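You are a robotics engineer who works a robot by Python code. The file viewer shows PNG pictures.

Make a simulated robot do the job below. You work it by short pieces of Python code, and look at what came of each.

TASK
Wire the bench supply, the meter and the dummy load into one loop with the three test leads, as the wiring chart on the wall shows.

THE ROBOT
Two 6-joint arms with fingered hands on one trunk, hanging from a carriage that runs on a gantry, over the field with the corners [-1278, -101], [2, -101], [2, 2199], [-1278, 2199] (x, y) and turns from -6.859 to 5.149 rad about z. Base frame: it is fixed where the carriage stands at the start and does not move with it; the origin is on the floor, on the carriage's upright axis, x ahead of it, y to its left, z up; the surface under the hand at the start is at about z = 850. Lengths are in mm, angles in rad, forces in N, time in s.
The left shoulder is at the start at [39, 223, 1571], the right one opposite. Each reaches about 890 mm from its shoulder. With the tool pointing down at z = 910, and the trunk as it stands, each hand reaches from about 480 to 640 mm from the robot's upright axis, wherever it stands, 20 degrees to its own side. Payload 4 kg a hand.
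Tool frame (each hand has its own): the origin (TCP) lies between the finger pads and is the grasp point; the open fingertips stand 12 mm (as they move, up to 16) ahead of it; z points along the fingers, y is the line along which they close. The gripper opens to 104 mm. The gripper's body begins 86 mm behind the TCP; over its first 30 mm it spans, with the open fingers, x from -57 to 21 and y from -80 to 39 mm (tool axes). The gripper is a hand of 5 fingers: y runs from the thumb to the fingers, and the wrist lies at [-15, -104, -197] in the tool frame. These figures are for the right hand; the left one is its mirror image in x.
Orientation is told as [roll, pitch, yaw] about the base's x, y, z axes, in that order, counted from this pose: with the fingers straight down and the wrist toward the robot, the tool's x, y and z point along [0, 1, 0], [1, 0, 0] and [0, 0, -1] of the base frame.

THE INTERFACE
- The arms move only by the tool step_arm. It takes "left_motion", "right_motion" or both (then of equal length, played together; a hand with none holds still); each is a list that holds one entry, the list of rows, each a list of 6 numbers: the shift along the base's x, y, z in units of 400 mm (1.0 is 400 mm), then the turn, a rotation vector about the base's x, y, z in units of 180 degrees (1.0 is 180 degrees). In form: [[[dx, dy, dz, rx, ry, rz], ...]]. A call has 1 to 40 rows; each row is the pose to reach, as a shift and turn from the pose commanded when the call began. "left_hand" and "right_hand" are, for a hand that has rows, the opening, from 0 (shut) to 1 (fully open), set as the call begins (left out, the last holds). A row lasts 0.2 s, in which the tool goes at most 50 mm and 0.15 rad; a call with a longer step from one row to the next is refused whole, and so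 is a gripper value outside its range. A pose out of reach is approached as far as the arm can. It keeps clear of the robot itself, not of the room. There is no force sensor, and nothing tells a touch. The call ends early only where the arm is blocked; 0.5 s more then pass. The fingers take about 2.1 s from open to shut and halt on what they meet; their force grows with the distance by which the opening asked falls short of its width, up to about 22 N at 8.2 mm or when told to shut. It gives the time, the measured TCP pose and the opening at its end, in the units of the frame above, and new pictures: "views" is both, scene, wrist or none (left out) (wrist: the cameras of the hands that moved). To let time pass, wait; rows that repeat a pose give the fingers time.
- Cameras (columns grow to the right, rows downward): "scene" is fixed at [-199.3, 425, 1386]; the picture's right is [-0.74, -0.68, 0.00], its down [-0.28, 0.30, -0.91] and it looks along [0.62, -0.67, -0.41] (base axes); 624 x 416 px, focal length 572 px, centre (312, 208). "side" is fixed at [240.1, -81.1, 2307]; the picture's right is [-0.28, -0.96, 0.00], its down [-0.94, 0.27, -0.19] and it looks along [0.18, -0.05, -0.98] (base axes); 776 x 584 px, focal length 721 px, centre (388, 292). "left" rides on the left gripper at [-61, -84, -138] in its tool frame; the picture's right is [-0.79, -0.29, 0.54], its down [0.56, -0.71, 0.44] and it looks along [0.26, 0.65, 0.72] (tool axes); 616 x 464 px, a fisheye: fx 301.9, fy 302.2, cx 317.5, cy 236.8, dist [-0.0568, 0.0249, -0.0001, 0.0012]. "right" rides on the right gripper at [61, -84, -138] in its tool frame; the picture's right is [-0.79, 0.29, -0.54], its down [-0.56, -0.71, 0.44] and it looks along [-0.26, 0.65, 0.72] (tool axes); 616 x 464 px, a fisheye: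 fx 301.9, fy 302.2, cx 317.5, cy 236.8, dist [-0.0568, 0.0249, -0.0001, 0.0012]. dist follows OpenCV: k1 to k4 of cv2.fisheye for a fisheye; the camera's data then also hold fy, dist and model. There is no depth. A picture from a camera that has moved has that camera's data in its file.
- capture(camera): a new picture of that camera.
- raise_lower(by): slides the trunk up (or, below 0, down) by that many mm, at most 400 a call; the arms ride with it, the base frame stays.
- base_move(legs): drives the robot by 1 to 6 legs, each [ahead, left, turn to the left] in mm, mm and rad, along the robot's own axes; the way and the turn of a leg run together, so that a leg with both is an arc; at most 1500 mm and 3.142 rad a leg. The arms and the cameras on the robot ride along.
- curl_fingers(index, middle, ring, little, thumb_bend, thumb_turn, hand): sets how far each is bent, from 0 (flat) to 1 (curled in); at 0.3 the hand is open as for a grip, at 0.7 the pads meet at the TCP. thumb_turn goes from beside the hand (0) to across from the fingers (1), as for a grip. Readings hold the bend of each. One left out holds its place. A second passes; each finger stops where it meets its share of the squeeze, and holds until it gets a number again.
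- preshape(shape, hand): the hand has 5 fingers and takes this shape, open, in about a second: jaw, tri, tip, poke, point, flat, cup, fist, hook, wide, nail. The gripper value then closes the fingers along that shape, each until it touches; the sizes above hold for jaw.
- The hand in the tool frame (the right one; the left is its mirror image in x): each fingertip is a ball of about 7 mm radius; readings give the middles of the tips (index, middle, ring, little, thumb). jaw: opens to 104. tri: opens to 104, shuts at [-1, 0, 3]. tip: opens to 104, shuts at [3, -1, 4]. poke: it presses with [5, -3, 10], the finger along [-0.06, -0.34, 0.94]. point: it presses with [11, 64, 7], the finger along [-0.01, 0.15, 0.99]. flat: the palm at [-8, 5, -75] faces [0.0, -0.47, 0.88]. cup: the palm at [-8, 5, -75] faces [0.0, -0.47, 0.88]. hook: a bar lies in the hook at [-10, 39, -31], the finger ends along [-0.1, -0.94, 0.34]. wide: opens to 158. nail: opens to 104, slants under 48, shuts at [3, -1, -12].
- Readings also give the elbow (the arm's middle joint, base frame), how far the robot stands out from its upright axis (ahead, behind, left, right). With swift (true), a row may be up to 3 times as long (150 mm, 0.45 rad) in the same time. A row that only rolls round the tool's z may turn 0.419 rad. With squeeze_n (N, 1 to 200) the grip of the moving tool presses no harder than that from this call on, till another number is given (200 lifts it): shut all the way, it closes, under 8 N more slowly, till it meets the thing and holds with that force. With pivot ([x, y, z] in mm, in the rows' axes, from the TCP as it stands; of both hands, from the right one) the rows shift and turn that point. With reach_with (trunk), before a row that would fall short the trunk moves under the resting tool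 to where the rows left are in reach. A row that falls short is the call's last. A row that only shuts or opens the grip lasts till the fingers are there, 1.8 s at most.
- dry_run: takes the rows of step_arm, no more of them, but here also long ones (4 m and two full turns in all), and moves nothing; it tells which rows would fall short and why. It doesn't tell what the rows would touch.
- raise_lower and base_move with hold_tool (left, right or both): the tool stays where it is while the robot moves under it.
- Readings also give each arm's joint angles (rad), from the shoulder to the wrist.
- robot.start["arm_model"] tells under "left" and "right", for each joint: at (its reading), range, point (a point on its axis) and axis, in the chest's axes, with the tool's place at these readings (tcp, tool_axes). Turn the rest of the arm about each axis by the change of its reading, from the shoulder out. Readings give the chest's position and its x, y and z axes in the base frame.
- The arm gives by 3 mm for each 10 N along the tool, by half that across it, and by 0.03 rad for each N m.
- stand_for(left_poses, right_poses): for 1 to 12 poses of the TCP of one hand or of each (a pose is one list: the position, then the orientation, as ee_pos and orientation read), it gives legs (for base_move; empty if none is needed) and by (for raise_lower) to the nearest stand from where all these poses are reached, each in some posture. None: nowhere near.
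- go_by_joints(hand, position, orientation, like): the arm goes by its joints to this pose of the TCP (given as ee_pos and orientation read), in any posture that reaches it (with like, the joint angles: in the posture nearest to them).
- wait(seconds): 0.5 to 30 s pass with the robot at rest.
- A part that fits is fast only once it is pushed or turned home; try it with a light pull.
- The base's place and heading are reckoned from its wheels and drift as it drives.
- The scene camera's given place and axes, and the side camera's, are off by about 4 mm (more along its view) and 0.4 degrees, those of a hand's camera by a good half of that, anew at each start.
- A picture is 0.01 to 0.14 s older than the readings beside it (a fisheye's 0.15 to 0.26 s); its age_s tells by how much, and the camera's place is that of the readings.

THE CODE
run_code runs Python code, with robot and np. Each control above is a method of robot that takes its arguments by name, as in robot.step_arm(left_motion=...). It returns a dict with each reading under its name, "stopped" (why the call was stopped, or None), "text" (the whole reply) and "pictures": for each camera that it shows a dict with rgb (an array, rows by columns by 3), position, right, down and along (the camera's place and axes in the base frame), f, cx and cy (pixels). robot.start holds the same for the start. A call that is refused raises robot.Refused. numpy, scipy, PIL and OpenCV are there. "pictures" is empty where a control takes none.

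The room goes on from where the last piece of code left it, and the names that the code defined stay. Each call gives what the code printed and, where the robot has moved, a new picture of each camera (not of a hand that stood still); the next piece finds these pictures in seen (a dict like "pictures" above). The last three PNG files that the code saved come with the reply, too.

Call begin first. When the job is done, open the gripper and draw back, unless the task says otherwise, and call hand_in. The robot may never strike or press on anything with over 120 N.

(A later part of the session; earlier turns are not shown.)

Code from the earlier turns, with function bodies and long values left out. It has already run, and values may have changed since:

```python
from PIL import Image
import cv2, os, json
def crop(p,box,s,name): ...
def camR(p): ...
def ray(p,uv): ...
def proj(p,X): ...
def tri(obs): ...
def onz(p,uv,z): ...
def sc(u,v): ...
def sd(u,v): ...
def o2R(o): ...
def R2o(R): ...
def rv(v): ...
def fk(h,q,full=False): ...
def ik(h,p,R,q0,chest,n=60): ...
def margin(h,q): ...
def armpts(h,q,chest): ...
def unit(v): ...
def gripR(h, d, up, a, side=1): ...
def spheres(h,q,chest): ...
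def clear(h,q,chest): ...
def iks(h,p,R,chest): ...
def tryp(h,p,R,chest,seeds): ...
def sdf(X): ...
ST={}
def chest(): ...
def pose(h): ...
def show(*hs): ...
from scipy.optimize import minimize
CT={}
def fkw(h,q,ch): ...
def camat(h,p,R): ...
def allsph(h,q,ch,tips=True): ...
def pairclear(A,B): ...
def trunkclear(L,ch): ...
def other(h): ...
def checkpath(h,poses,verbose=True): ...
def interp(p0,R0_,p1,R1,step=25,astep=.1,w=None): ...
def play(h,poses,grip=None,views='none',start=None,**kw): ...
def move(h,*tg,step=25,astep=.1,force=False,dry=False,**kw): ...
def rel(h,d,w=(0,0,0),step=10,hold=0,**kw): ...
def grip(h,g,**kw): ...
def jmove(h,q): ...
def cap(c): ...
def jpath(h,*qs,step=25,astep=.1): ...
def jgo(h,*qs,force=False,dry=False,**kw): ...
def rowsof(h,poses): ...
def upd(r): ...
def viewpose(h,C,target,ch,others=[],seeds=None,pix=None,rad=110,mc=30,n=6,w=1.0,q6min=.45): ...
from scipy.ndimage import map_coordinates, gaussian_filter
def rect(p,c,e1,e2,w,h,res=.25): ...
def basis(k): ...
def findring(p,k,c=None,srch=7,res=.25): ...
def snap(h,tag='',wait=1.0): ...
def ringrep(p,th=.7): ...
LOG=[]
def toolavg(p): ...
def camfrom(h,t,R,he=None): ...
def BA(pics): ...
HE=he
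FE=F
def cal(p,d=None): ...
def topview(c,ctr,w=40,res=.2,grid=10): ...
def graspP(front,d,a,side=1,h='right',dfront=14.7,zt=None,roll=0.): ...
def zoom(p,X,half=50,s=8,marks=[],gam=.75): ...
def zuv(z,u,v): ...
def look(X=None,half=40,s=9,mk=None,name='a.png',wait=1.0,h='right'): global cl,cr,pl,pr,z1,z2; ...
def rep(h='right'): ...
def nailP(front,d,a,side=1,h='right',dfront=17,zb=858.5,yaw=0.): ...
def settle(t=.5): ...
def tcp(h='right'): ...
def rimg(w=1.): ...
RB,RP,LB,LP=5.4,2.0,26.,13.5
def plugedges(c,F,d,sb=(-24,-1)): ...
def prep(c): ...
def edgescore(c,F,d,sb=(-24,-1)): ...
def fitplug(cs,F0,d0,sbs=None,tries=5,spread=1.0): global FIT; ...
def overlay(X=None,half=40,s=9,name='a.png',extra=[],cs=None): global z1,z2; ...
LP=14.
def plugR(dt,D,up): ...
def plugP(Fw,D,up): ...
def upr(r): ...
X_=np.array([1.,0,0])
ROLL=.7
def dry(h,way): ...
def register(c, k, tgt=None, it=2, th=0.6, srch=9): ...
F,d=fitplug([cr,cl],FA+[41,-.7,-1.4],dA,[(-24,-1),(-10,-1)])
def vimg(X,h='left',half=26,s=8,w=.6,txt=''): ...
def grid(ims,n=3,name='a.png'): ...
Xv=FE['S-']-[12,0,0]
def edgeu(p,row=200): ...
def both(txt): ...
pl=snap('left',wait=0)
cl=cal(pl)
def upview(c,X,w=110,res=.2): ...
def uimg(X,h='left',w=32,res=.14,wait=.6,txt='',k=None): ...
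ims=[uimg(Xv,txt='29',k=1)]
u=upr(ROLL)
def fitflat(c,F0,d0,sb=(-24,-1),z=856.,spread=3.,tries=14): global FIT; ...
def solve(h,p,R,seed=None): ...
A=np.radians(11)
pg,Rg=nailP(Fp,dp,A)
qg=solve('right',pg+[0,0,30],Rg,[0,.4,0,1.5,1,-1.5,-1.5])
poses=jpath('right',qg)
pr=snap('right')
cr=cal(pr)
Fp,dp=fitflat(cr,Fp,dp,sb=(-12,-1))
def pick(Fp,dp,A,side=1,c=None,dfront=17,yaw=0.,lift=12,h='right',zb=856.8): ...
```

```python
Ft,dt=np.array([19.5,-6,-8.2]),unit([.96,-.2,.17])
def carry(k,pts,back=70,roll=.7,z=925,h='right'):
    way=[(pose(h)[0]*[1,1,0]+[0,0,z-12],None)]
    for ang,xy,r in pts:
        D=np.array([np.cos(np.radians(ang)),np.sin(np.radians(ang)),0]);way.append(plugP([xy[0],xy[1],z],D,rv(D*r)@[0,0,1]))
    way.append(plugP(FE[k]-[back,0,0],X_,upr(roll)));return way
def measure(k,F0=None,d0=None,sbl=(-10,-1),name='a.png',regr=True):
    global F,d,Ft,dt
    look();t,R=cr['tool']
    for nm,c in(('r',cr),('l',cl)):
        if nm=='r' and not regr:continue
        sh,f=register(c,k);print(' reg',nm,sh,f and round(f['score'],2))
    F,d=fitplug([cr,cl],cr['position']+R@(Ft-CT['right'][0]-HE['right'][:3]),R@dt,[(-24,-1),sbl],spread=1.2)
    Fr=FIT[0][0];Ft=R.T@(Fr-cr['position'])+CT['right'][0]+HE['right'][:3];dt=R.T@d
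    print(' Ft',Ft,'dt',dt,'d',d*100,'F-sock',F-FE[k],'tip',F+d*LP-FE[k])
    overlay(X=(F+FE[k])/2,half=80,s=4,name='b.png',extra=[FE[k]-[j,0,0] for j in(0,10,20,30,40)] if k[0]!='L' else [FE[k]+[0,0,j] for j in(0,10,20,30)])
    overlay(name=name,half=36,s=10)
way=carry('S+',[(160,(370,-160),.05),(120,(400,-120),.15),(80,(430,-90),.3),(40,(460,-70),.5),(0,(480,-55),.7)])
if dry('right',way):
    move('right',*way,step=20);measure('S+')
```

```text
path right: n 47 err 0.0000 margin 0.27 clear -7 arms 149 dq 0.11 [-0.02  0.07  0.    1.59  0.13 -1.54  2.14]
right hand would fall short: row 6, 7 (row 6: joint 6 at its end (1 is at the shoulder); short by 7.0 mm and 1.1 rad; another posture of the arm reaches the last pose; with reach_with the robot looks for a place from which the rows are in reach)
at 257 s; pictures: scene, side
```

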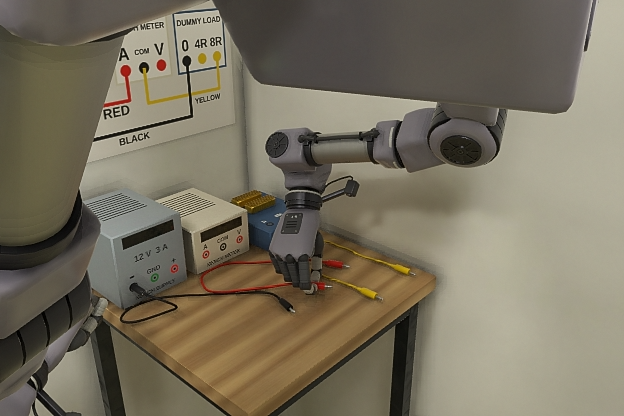

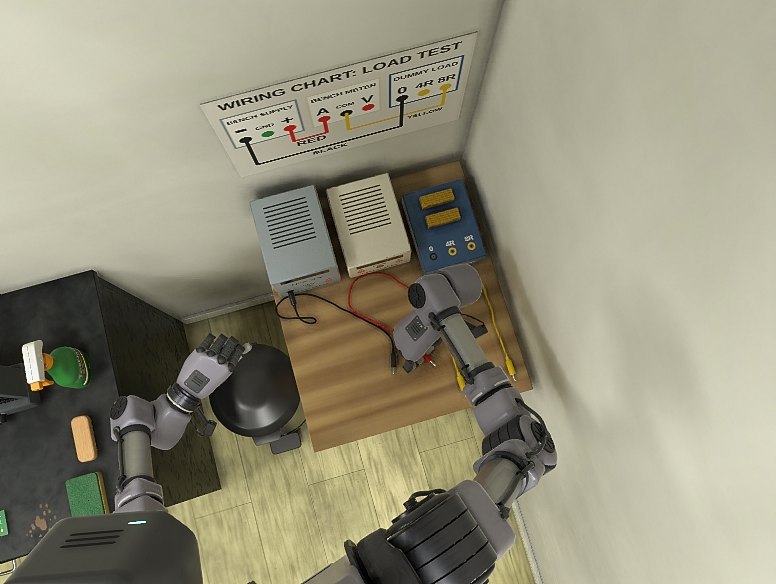

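```python
def trace(h,way,every=3):
    p,R=pose(h);poses=[]
    for t in way:
        p1=np.array(t[0],float);R1=R if t[1] is None else t[1];poses+=interp(p,R,p1,R1);p,R=p1,R1
    q=np.array(ST[h+'_joint angles']);ch=chest()
    for i,(p,R) in enumerate(poses):
        q,e=ik(h,p,R,q,ch);L=spheres(h,q,ch);c=sdf(L[:,:3])-L[:,3]
        if i%every==0:print(i,p,q,'%.3f'%e,round(c.min()),c.argmin(),L[c.argmin()])
trace('right',way)
```

```text
0 [ 366.5  -190.8   874.93] [-0.12  0.57  0.    1.51  1.2  -1.64 -1.63] 0.000 55 3 [ 150.64 -281.96 1179.42   65.  ]
3 [ 368.64 -188.23  913.04] [-0.2   0.68  0.    1.68  1.32 -1.57 -1.45] 0.000 21 3 [ 141.6  -315.95 1201.76   65.  ]
6 [ 375.08 -180.53  913.15] [-0.28  0.72  0.    1.74  1.34 -1.35 -1.21] 0.000 4 3 [ 126.58 -332.88 1214.13   65.  ]
9 [ 381.51 -172.83  913.26] [-0.37  0.74  0.    1.82  1.28 -1.15 -0.94] 0.000 -6 3 [ 108.86 -343.13 1222.49   65.  ]
12 [ 387.94 -165.13  913.37] [-0.44  0.71  0.    1.89  1.11 -0.99 -0.63] 0.000 -5 3 [  87.82 -342.41 1222.01   65.  ]
15 [ 396.   -154.22  913.34] [-0.44  0.62  0.    1.93  0.87 -0.96 -0.3 ] 0.000 15 3 [  70.65 -321.88 1205.16   65.  ]
18 [ 404.06 -143.32  913.32] [-0.43  0.5   0.    1.95  0.61 -1.   -0.01] 0.000 47 3 [  56.11 -290.13 1183.8    65.  ]
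21 [ 411.41 -132.55  913.31] [-0.39  0.38  0.    1.95  0.37 -1.08  0.26] 0.000 85 3 [  49.09 -251.96 1163.34   65.  ]
24 [ 417.31 -122.05  913.35] [-0.33  0.27  0.    1.93  0.2  -1.18  0.5 ] 0.000 98 16 [ 438.49 -152.69  997.24   40.  ]
27 [ 423.22 -111.55  913.39] [-0.27  0.18  0.    1.9   0.04 -1.3   0.72] 0.000 96 16 [ 440.54 -146.41  996.51   40.  ]
30 [ 429.71 -100.79  913.54] [-0.21  0.13  0.    1.85 -0.03 -1.41  0.96] 0.000 93 16 [ 442.45 -141.4   994.86   40.  ]
33 [436.48 -89.89 913.75] [-0.15  0.1   0.    1.81 -0.04 -1.51  1.2 ] 0.000 92 16 [ 443.17 -136.15  992.74   40.  ]
36 [443.25 -79.   913.96] [-0.09  0.09  0.    1.77 -0.03 -1.61  1.44] 0.000 92 16 [ 442.5  -129.03  990.9    40.  ]
39 [450.05 -67.75 914.33] [-0.07  0.09  0.    1.76  0.04 -1.65  1.71] 0.000 88 15 [ 504.35  -67.18 1078.26   25.  ]
42 [456.85 -56.51 914.7 ] [-0.06  0.09  0.    1.76  0.11 -1.66  1.98] 0.000 83 15 [ 512.15  -82.1  1076.28   25.  ]
45 [467.37 -46.9  896.06] [-0.04  0.08  0.    1.68  0.14 -1.6   2.15] 0.000 62 15 [ 519.52  -89.57 1055.06   25.  ]
at 257 s; pictures: none, as the robot has not moved
```

```python
p,R=pose('right')
way=carry('S+',[(160,(375,-100),.05),(120,(400,-75),.15),(80,(430,-60),.3),(40,(460,-55),.5),(0,(480,-52),.7)])
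way=[(p+[0,5,20],None),(p+[10,60,50],None)]+way[1:]
trace('right',way,6)
if move('right',*way,dry=True):
    move('right',*way,step=20);measure('S+')
```

```text
0 [ 366.5 -185.8  875.9] [-0.12  0.56  0.    1.52  1.19 -1.65 -1.62] 0.000 57 3 [ 149.81 -279.53 1177.81   65.  ]
6 [ 381.43 -123.1   908.14] [-0.17  0.52  0.    1.74  1.15 -1.53 -1.23] 0.000 65 3 [ 131.76 -271.77 1170.86   65.  ]
12 [ 391.3  -107.7   912.62] [-0.32  0.51  0.    1.9   0.96 -1.19 -0.69] 0.000 55 3 [  87.23 -282.07 1175.6    65.  ]
18 [403.25 -96.33 913.32] [-0.36  0.35  0.    1.96  0.54 -1.11 -0.14] 0.000 98 3 [  54.16 -239.09 1156.63   65.  ]
24 [415.34 -86.17 913.34] [-0.3   0.16  0.    1.93  0.14 -1.2   0.36] 0.000 94 16 [ 437.54 -115.2   997.53   40.  ]
30 [427.45 -76.3  913.47] [-0.2   0.04  0.    1.85 -0.1  -1.38  0.84] 0.000 90 16 [ 441.83 -114.69  995.59   40.  ]
36 [440.99 -65.76 913.89] [-0.09  0.04  0.    1.77 -0.09 -1.58  1.35] 0.000 88 16 [ 442.85 -114.76  991.47   40.  ]
42 [454.59 -52.76 914.57] [-0.06  0.07  0.    1.75  0.06 -1.66  1.88] 0.000 84 15 [ 510.31  -69.63 1077.15   25.  ]
  path right: n 48 err 0.0000 margin 0.24 clear 43 arms 149 dq 0.10 [-0.02  0.07  0.    1.59  0.13 -1.54  2.14]
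  path right: n 50 err 0.0000 margin 0.24 clear 43 arms 149 dq 0.10 [-0.02  0.07  0.    1.59  0.13 -1.54  2.14]
  off [-0.25 -1.01 -1.48] [ 0.18  0.06 -0.04]
tcp [473.89 -44.88 876.9 ] [-0.01  0.72 -1.84] w 6.8 tips [[7.0, 7.6, -11.7], [-10.1, -3.4, -57.1], [-0.1, -13.2, -13.4]]
 reg r [ 0.02 -0.15 -0.03] 0.84
 reg l [1.17 0.83 0.5 ] 0.66
  fit score -2.43 axial split 1.3
 Ft [19.65 -5.71 -7.89] dt [ 0.97 -0.18  0.16] d [99.97 -2.33 -0.67] F-sock [-68.66  -0.35  -0.76] tip [-54.67  -0.67  -0.85]
at 269 s; pictures: scene, right, side, b.png, a.png
```

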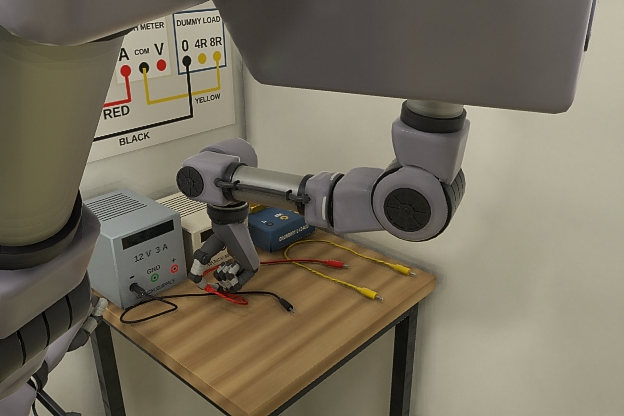

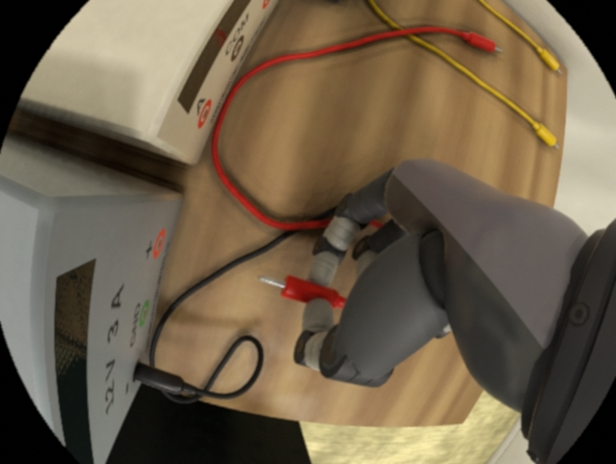

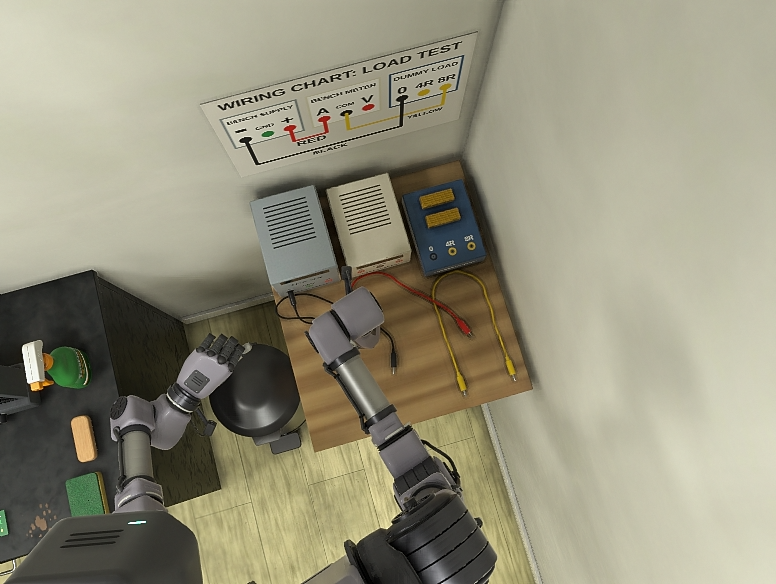

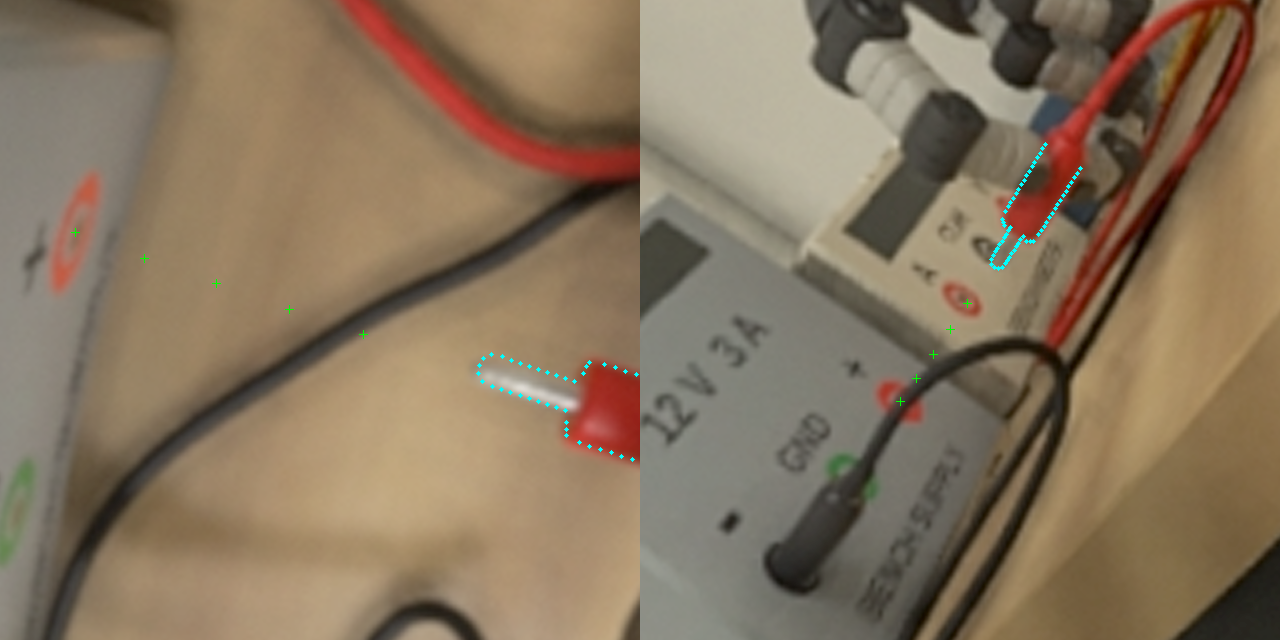

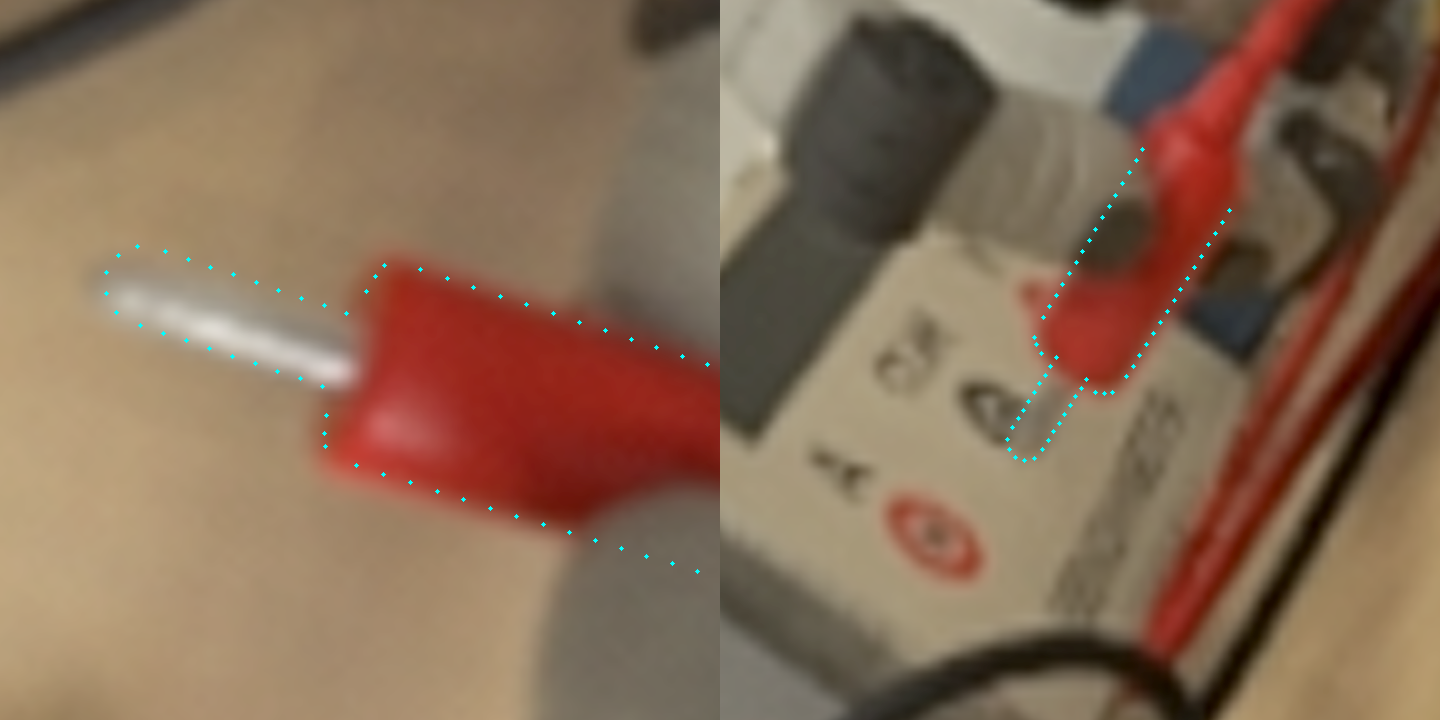

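```python
p,R=pose('left');move('left',(p+[10,0,50],R))
measure('S+');ringrep(pl)
```

```text
path left: n 3 err 0.0001 margin 0.01 clear 107 arms 126 dq 0.29 [ 0.28 -0.19  0.    1.    1.65 -1.23 -2.31]
  off [0.9 2.1 1.9] [0.06 0.03 0.18]
tcp [473.89 -44.88 876.9 ] [-0.01  0.72 -1.84] w 6.2 tips [[7.0, 7.6, -11.7], [-10.1, -3.4, -57.1], [-0.2, -13.5, -12.8]]
 reg r [-0.03 -0.12 -0.04] 0.84
 reg l [ 1.29  1.02 -0.66] 0.91
  fit score -2.27 axial split 0.8
 Ft [19.14 -5.98 -5.47] dt [ 0.91 -0.12  0.38] d [ 97.28   9.01 -21.33] F-sock [-68.98   1.6   -2.49] tip [-55.36   2.86  -5.47]
left S-(3.3,-0.2|0.70) SG(3.6,-0.8|0.80) S+(4.0,-0.6|0.91) MA(4.3,-1.0|0.86) MC(4.5,-1.0|0.87)
at 271 s; pictures: scene, left, side, b.png, a.png
```

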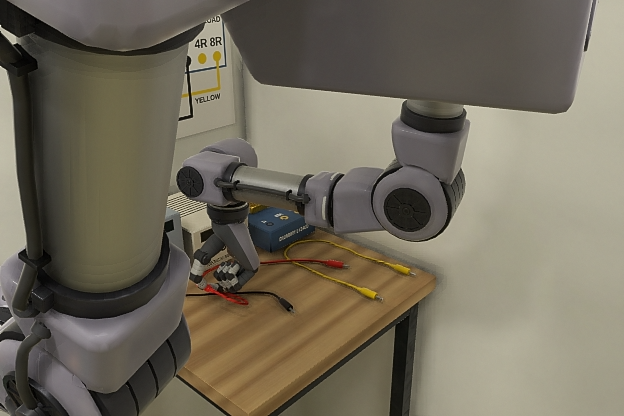

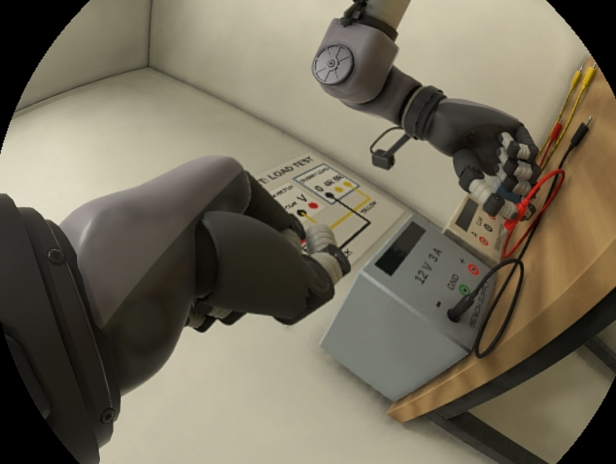

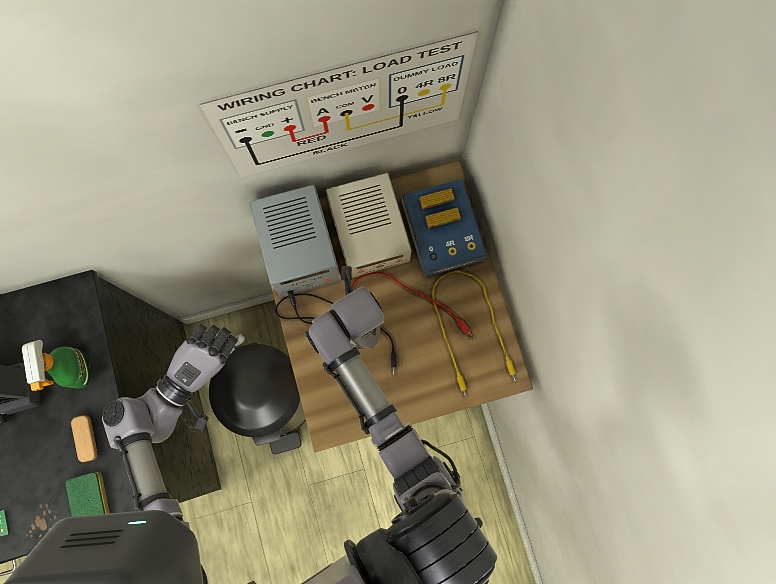

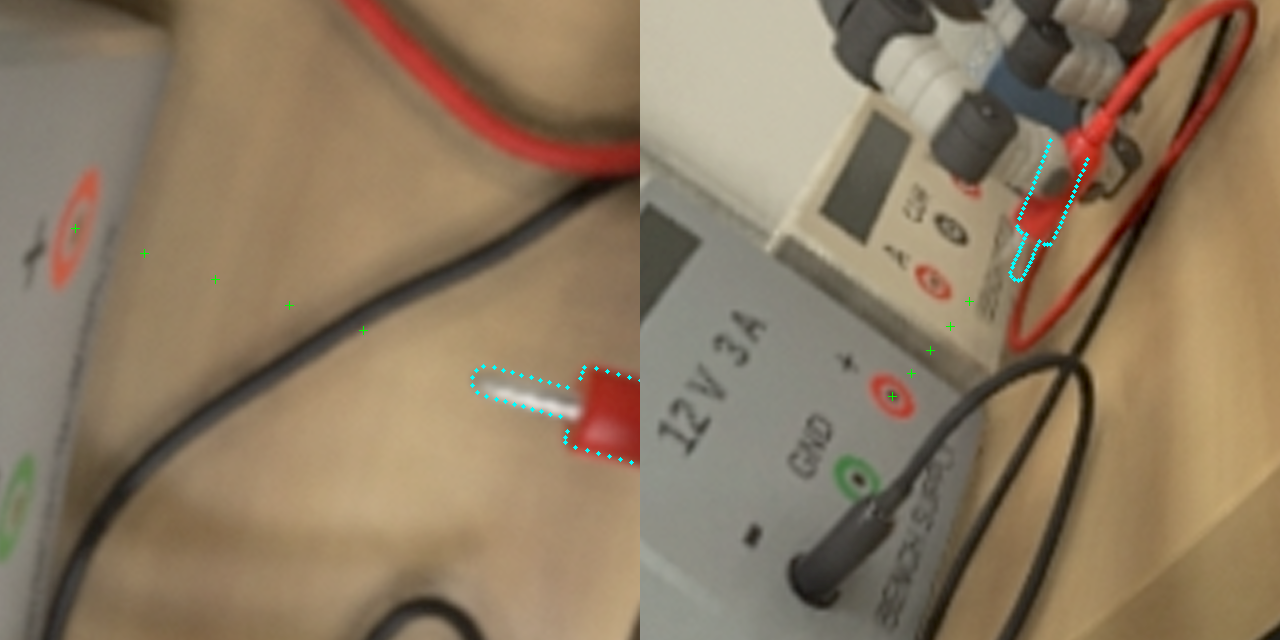

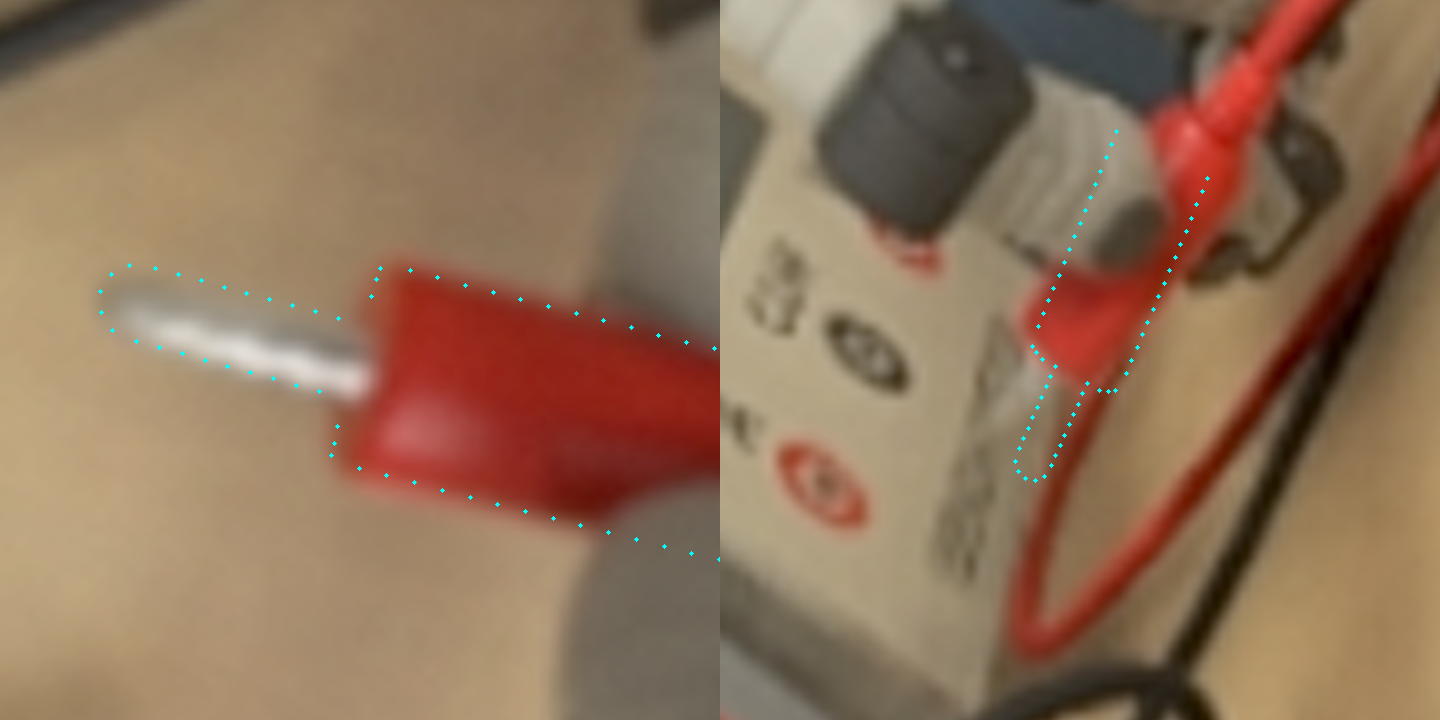

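```python
def fitplug(cs,F0,d0,sbs=None,tries=5,spread=1.0,pw=4e-3,aw=1.5e-2):
    sbs=sbs or[(-24,-1)]*len(cs);d0=unit(d0);e1=unit(np.cross(d0,[.1,.2,1]));e2=np.cross(d0,e1)
    def un(x,i=None):
        d=unit(d0+(x[3]*e1+x[4]*e2)/12);F=np.array(F0)+x[:3]
        return (F+d*x[5]*(0 if i is None else(1 if i else -1))),d
    f=lambda x:-sum(edgescore(c,*un(x,i),sb) for i,(c,sb) in enumerate(zip(cs,sbs)))+pw*(x[:3]@x[:3]+x[5]**2)+aw*x[3:5]@x[3:5]
    rs=np.random.RandomState(1);best=None
    for i in range(tries):
        x0=rs.randn(6)*spread*(i>0)*[1,1,1,.4,.4,.5]
        r=minimize(f,x0,method='Nelder-Mead',options=dict(initial_simplex=x0+np.vstack([np.zeros(6),np.eye(6)*.5]),xatol=.02,fatol=1e-4))
        if best is None or r.fun<best.fun:best=r
    global FIT;FIT=[un(best.x,i) for i in range(len(cs))]
    print('  fit score %.2f axial split %.1f'%(best.fun,2*best.x[5]))
    return un(best.x)
Ft,dt=np.array([19.65,-5.71,-7.89]),unit([.97,-.18,.16])
measure('S+',sbl=(-24,-1))
rs_=[p for p in LOG if p['hand']=='right'][-4:]
Image.fromarray(np.hstack([cv2.resize(p['rgb'][260:320,250:330],None,fx=4.5,fy=4.5,interpolation=cv2.INTER_CUBIC) for p in rs_])).save('c.png')
```

```text
tcp [473.89 -44.88 876.9 ] [-0.01  0.72 -1.84] w 6.2 tips [[7.0, 7.6, -11.7], [-10.1, -3.4, -57.1], [-0.2, -13.5, -12.8]]
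 reg r [-0.   -0.14 -0.04] 0.84
 reg l [ 1.27  1.   -0.68] 0.91
  fit score -2.30 axial split 1.2
 Ft [18.8  -6.64 -7.23] dt [ 0.96 -0.25  0.15] d [99.88  1.75  4.54] F-sock [-69.24   1.01  -0.61] tip [-55.26   1.25   0.02]
at 272 s; pictures: scene, side, b.png, a.png, c.png
```

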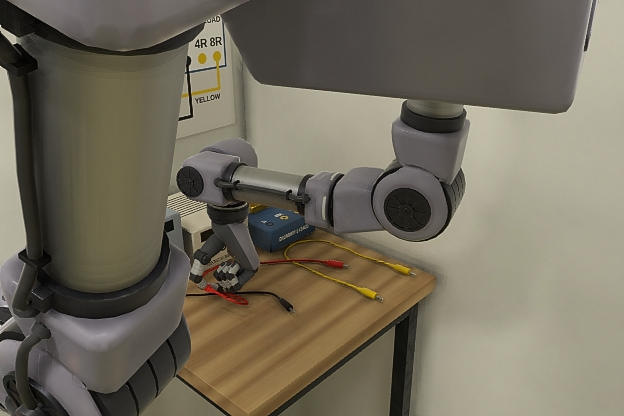

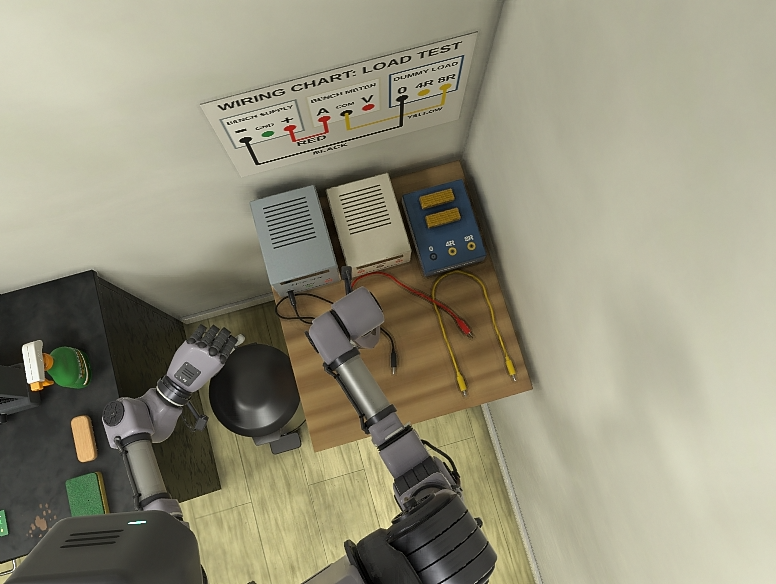

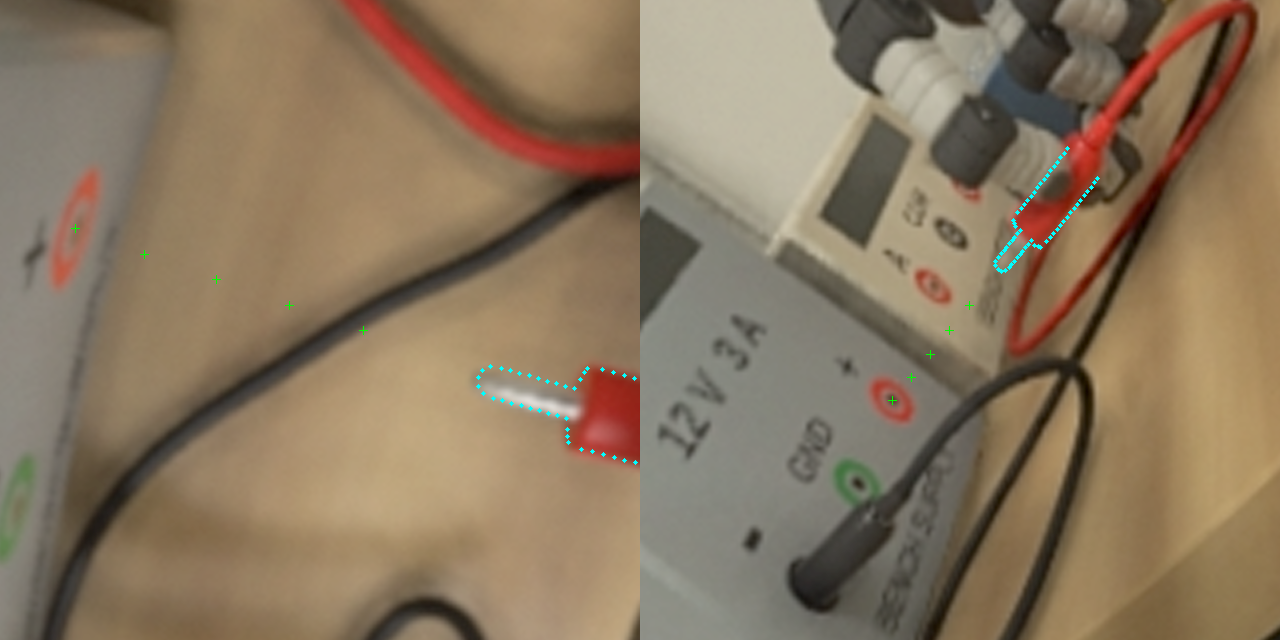

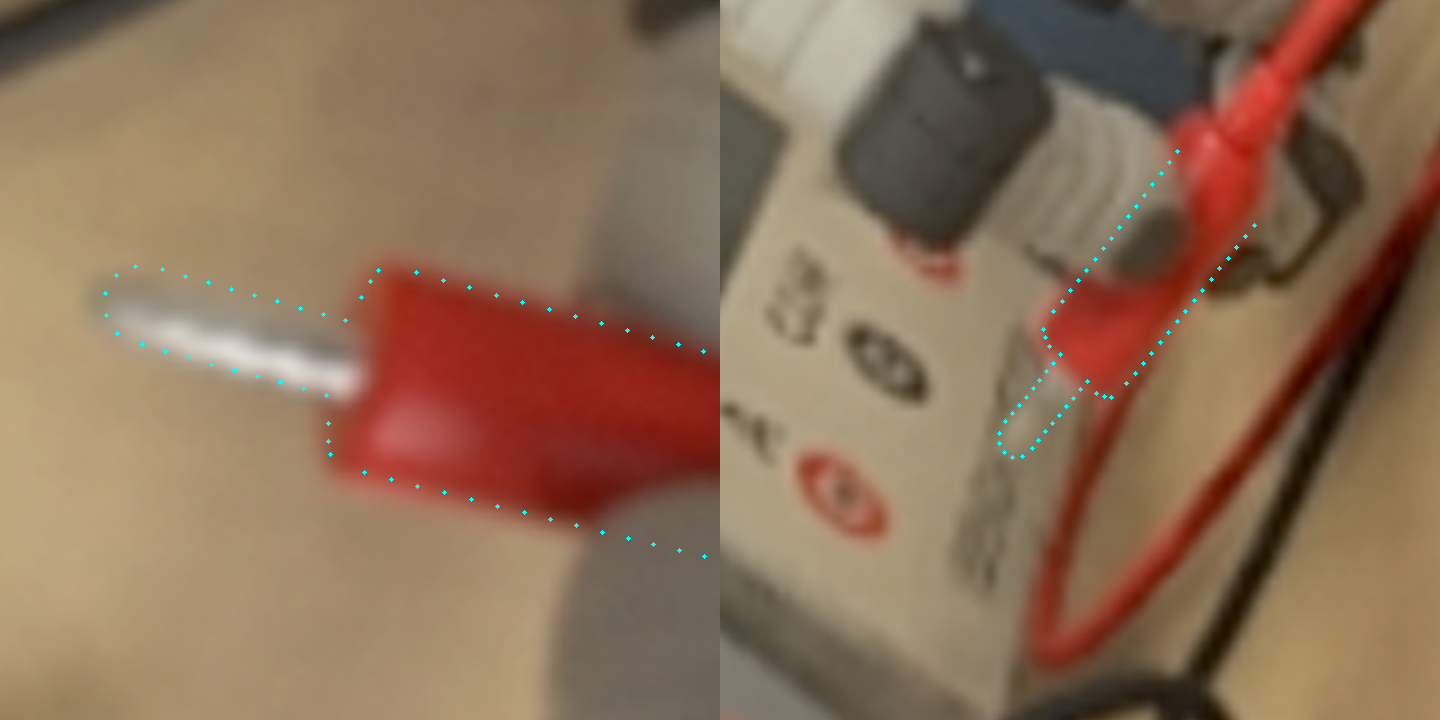

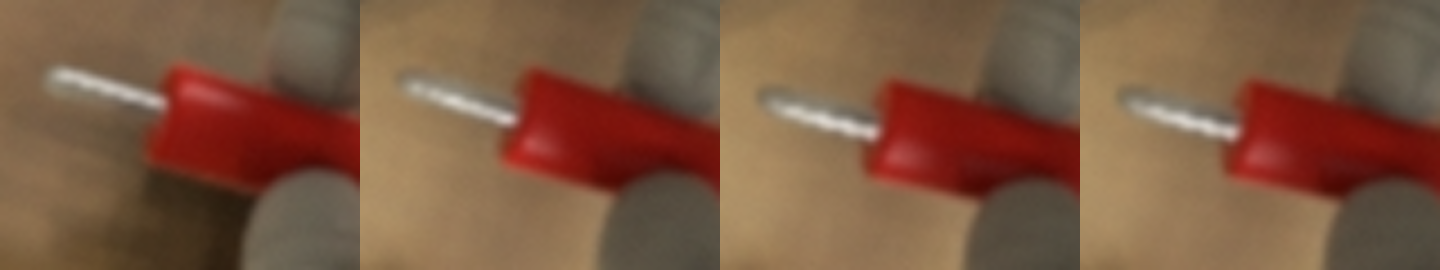

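```python
def correct(k,adv,D=X_,gain=1.,dd=None,extra=(0,0,0),h='right',**kw):
    t,R=(cr if h=='right' else cl)['tool'];tip=F+d*LP;dd=d if dd is None else unit(dd)
    w=np.cross(dd,D)*gain;off=tip-FE[k];off=off-D*(off@D)
    lever=R@(Ft+dt*LP)
    sh=-off+D*adv+np.array(extra)+lever-rv(w)@lever
    print('  corr shift',sh,'rot',np.degrees(w));return rel(h,sh,w,step=10,**kw)
correct('S+',8,dd=[1,.022,.025],extra=(0,0.1,-.4),squeeze_n=8,grip=0.)
measure('S+',sbl=(-24,-1))
```

```text
corr shift [ 7.86 -0.44  0.38] rot [ 0.    1.43 -1.26]
tcp [482.72 -45.63 877.15] [-0.04  0.71 -1.88] w 5.7 tips [[7.0, 7.6, -11.7], [-9.9, -2.1, -58.1], [-0.4, -13.2, -13.0]]
 reg r [-0.59  0.24 -0.04] 0.74
 reg l [ 1.27  1.01 -0.71] 0.92
  fit score -2.28 axial split 1.6
 Ft [18.84 -6.33 -7.32] dt [ 0.95 -0.29  0.06] d [99.29 -2.17 11.73] F-sock [-60.71  -0.05  -0.9 ] tip [-46.81  -0.36   0.75]
at 274 s; pictures: scene, right, side, b.png, a.png
```

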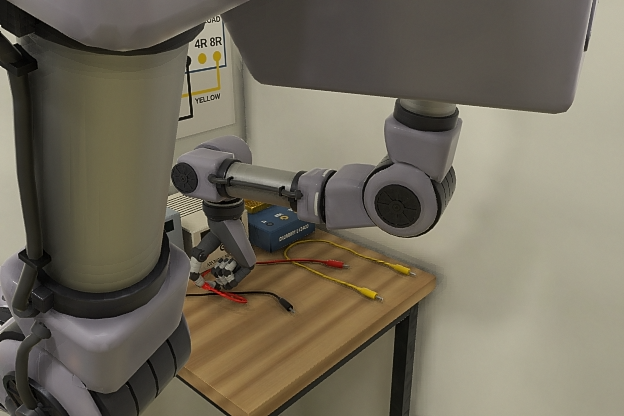

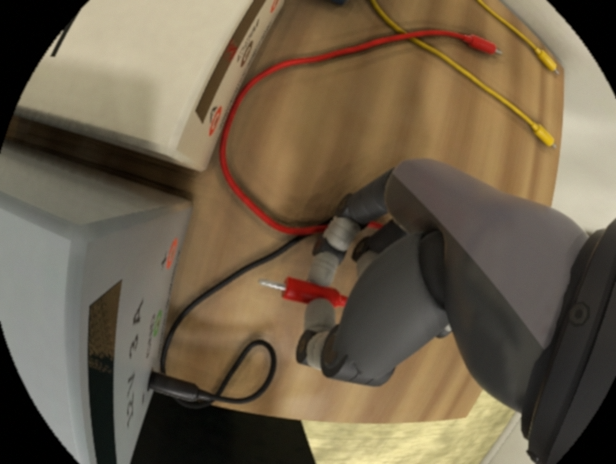

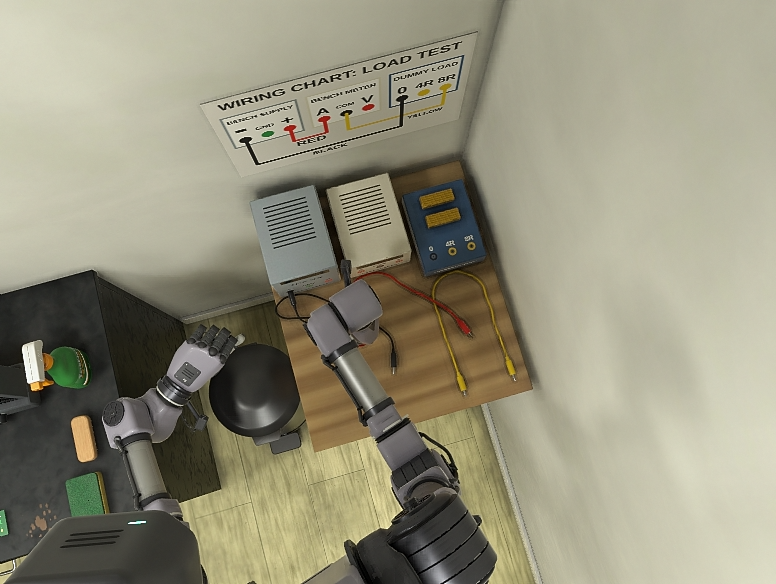

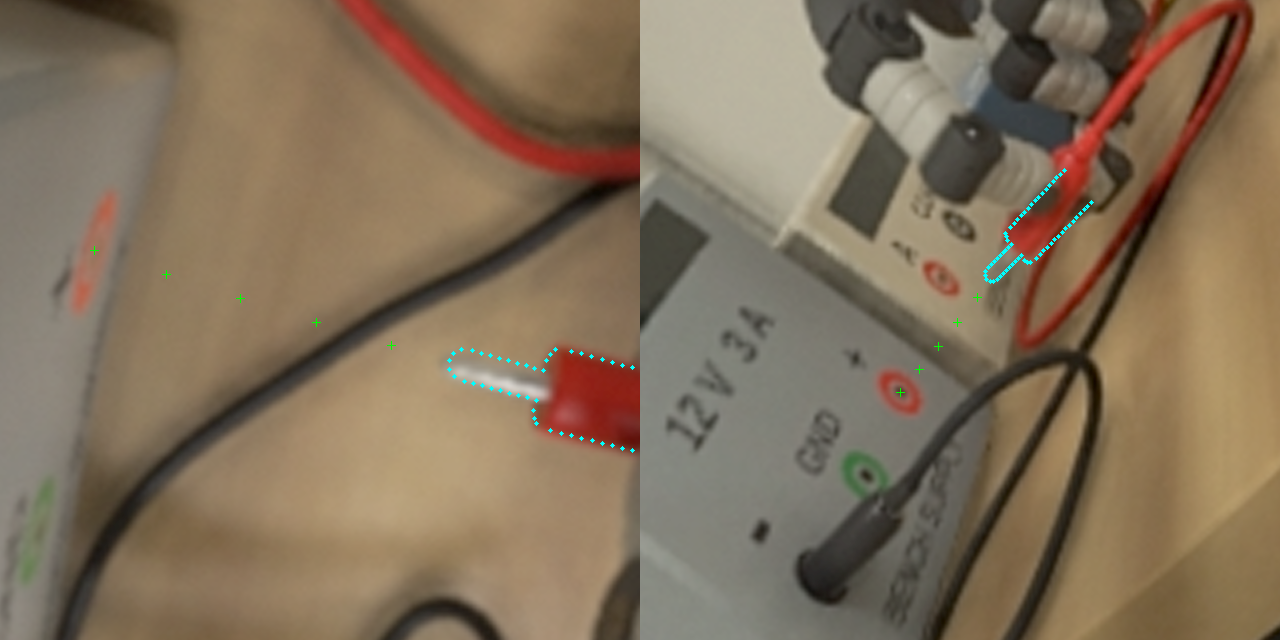

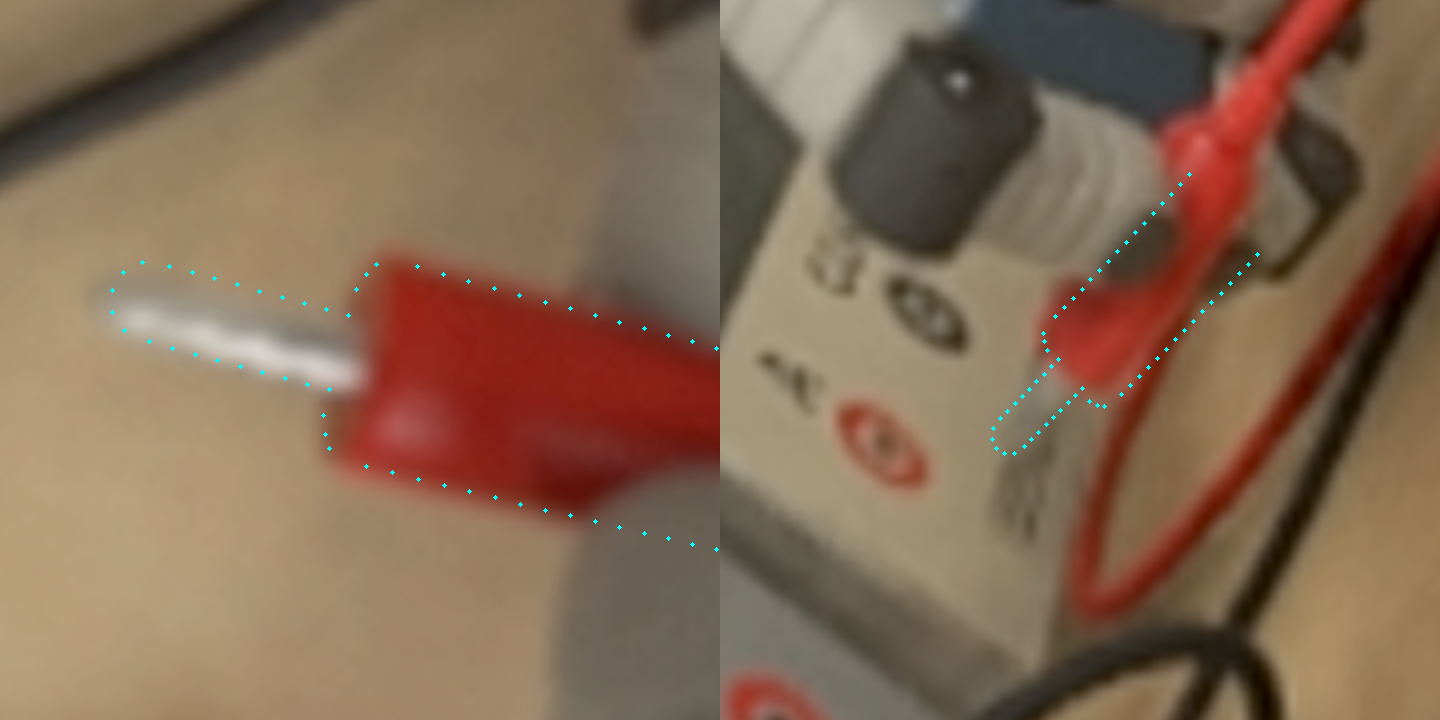

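```python
COL='red'
def plugedges2(c,F,d,segs):
    out=[]
    def side(s,r,w,kind):
        X=F+d*s;v=unit(X-c['position']);n=unit(np.cross(d,v))
        for sg in(1,-1):out.append((X+sg*n*r,sg*n,w,kind))
    for s0,s1 in segs:
        for s in np.arange(s0,s1+.1,1.25):side(s,RB+.15 if s>-27 else 3.1+(s+31)*.11,1.,0)
    for s in np.arange(1.5,LP-1.9,1.25):side(s,RP,.35,1)
    X=F+d*(LP-RP);v=unit(X-c['position']);n=unit(np.cross(d,v));m=np.cross(v,n);m*=np.sign(m@d)
    for t in np.linspace(-1.1,1.1,5):e=np.cos(t)*m+np.sin(t)*n;out.append((X+e*RP,e,.5,1))
    m2=np.cross(d,n);m2*=np.sign(m2@m) if abs(m2@m)>1e-6 else 1
    for t in(-1.2,-.95,-.7,.7,.95,1.2):e=np.cos(t)*m2+np.sin(t)*n;out.append((F+e*RB,d,1.5,0))
    return [np.array([o[i] for o in out]) for i in range(4)]
def plugedges(c,F,d,sb=None): return plugedges2(c,F,d,[(-26,-1),(-38,-32)])
def prep2(c):
    prep(c)
    if c.get('col')!=COL:
        im=c['rgb'].astype(np.float32)+4;s=im.sum(2)
        L={'red':(im[...,0]-im[...,1])/s*3*4,'yellow':(im[...,1]-im[...,2])/s*3*6,'black':-np.sqrt(s/3)}[COL]
        big=cv2.GaussianBlur(cv2.resize(L,None,fx=3,fy=3,interpolation=cv2.INTER_CUBIC),(0,0),1.5)
        c['lx']=cv2.Sobel(big,cv2.CV_32F,1,0,ksize=3)*3/8;c['ly']=cv2.Sobel(big,cv2.CV_32F,0,1,ksize=3)*3/8;c['col']=COL
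def edgescore(c,F,d,sb):
    segs=[sb] if np.ndim(sb)==1 else sb
    prep2(c);X,N,W,K=plugedges2(c,F,d,segs);uv=proj(c,X);n=proj(c,X+N*.1)-uv;n/=np.linalg.norm(n,axis=1)[:,None]+1e-9
    co=[(uv[:,1]+.5)*3-.5,(uv[:,0]+.5)*3-.5];mc=lambda A:map_coordinates(A,co,order=1)
    g=np.linalg.norm(np.stack([mc(c['gx'][...,k])*n[:,0]+mc(c['gy'][...,k])*n[:,1] for k in range(3)],1),axis=1)
    l=-(mc(c['lx'])*n[:,0]+mc(c['ly'])*n[:,1])
    v=np.where(K==0,np.maximum(l,0),g)
    return (np.sqrt(v+.1)*W).sum()/W.sum()
SBL=[(-6,-1),(-26,-23.5),(-38,-32)];SBR=[(-11,-1),(-26,-22)]
def measure(k,sbl=None,sbr=None,name='a.png',regr=True,regl=True,new=True,kl=None,kr=None):
    global F,d,Ft,dt,cr,cl
    if new:look()
    else:cr,cl=cal(pr),cal(pl)
    t,R=cr['tool']
    for nm,c,do,kk in(('r',cr,regr,kr),('l',cl,regl,kl)):
        if do:sh,f=register(c,kk or k);print(' reg',nm,sh,f and round(f['score'],2))
    F,d=fitplug([cr,cl],cr['position']+R@(Ft-CT['right'][0]-HE['right'][:3]),R@dt,[sbr or SBR,sbl or SBL],spread=1.2,pw=2e-3,aw=8e-3)
    Fr=FIT[0][0];Ft=R.T@(Fr-cr['position'])+CT['right'][0]+HE['right'][:3];dt=R.T@d
    print(' Ft',Ft,'dt',dt,'d',d*100,'F-sock',F-FE[k],'tip',F+d*LP-FE[k])
    overlay(X=(F+FE[k])/2,half=80,s=4,name='b.png',extra=[FE[k]-[j,0,0] for j in(0,10,20,30,40)] if k[0]!='L' else [FE[k]+[0,0,j] for j in(0,10,20,30)])
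    overlay(X=F-d*8,name=name,half=45,s=8)
Ft,dt=np.array([19.,-6.5,-7.7]),unit([.96,-.24,.16])
measure('S+',new=False)
```

```text
reg r [-0.59  0.24 -0.04] 0.74
 reg l [ 1.27  1.01 -0.71] 0.92
  fit score -2.28 axial split 1.5
 Ft [18.68 -6.9  -8.51] dt [ 0.96 -0.23  0.18] d [99.99  0.74 -1.01] F-sock [-60.99  -0.33   0.28] tip [-46.99  -0.22   0.14]
at 274 s; pictures: b.png, a.png
```

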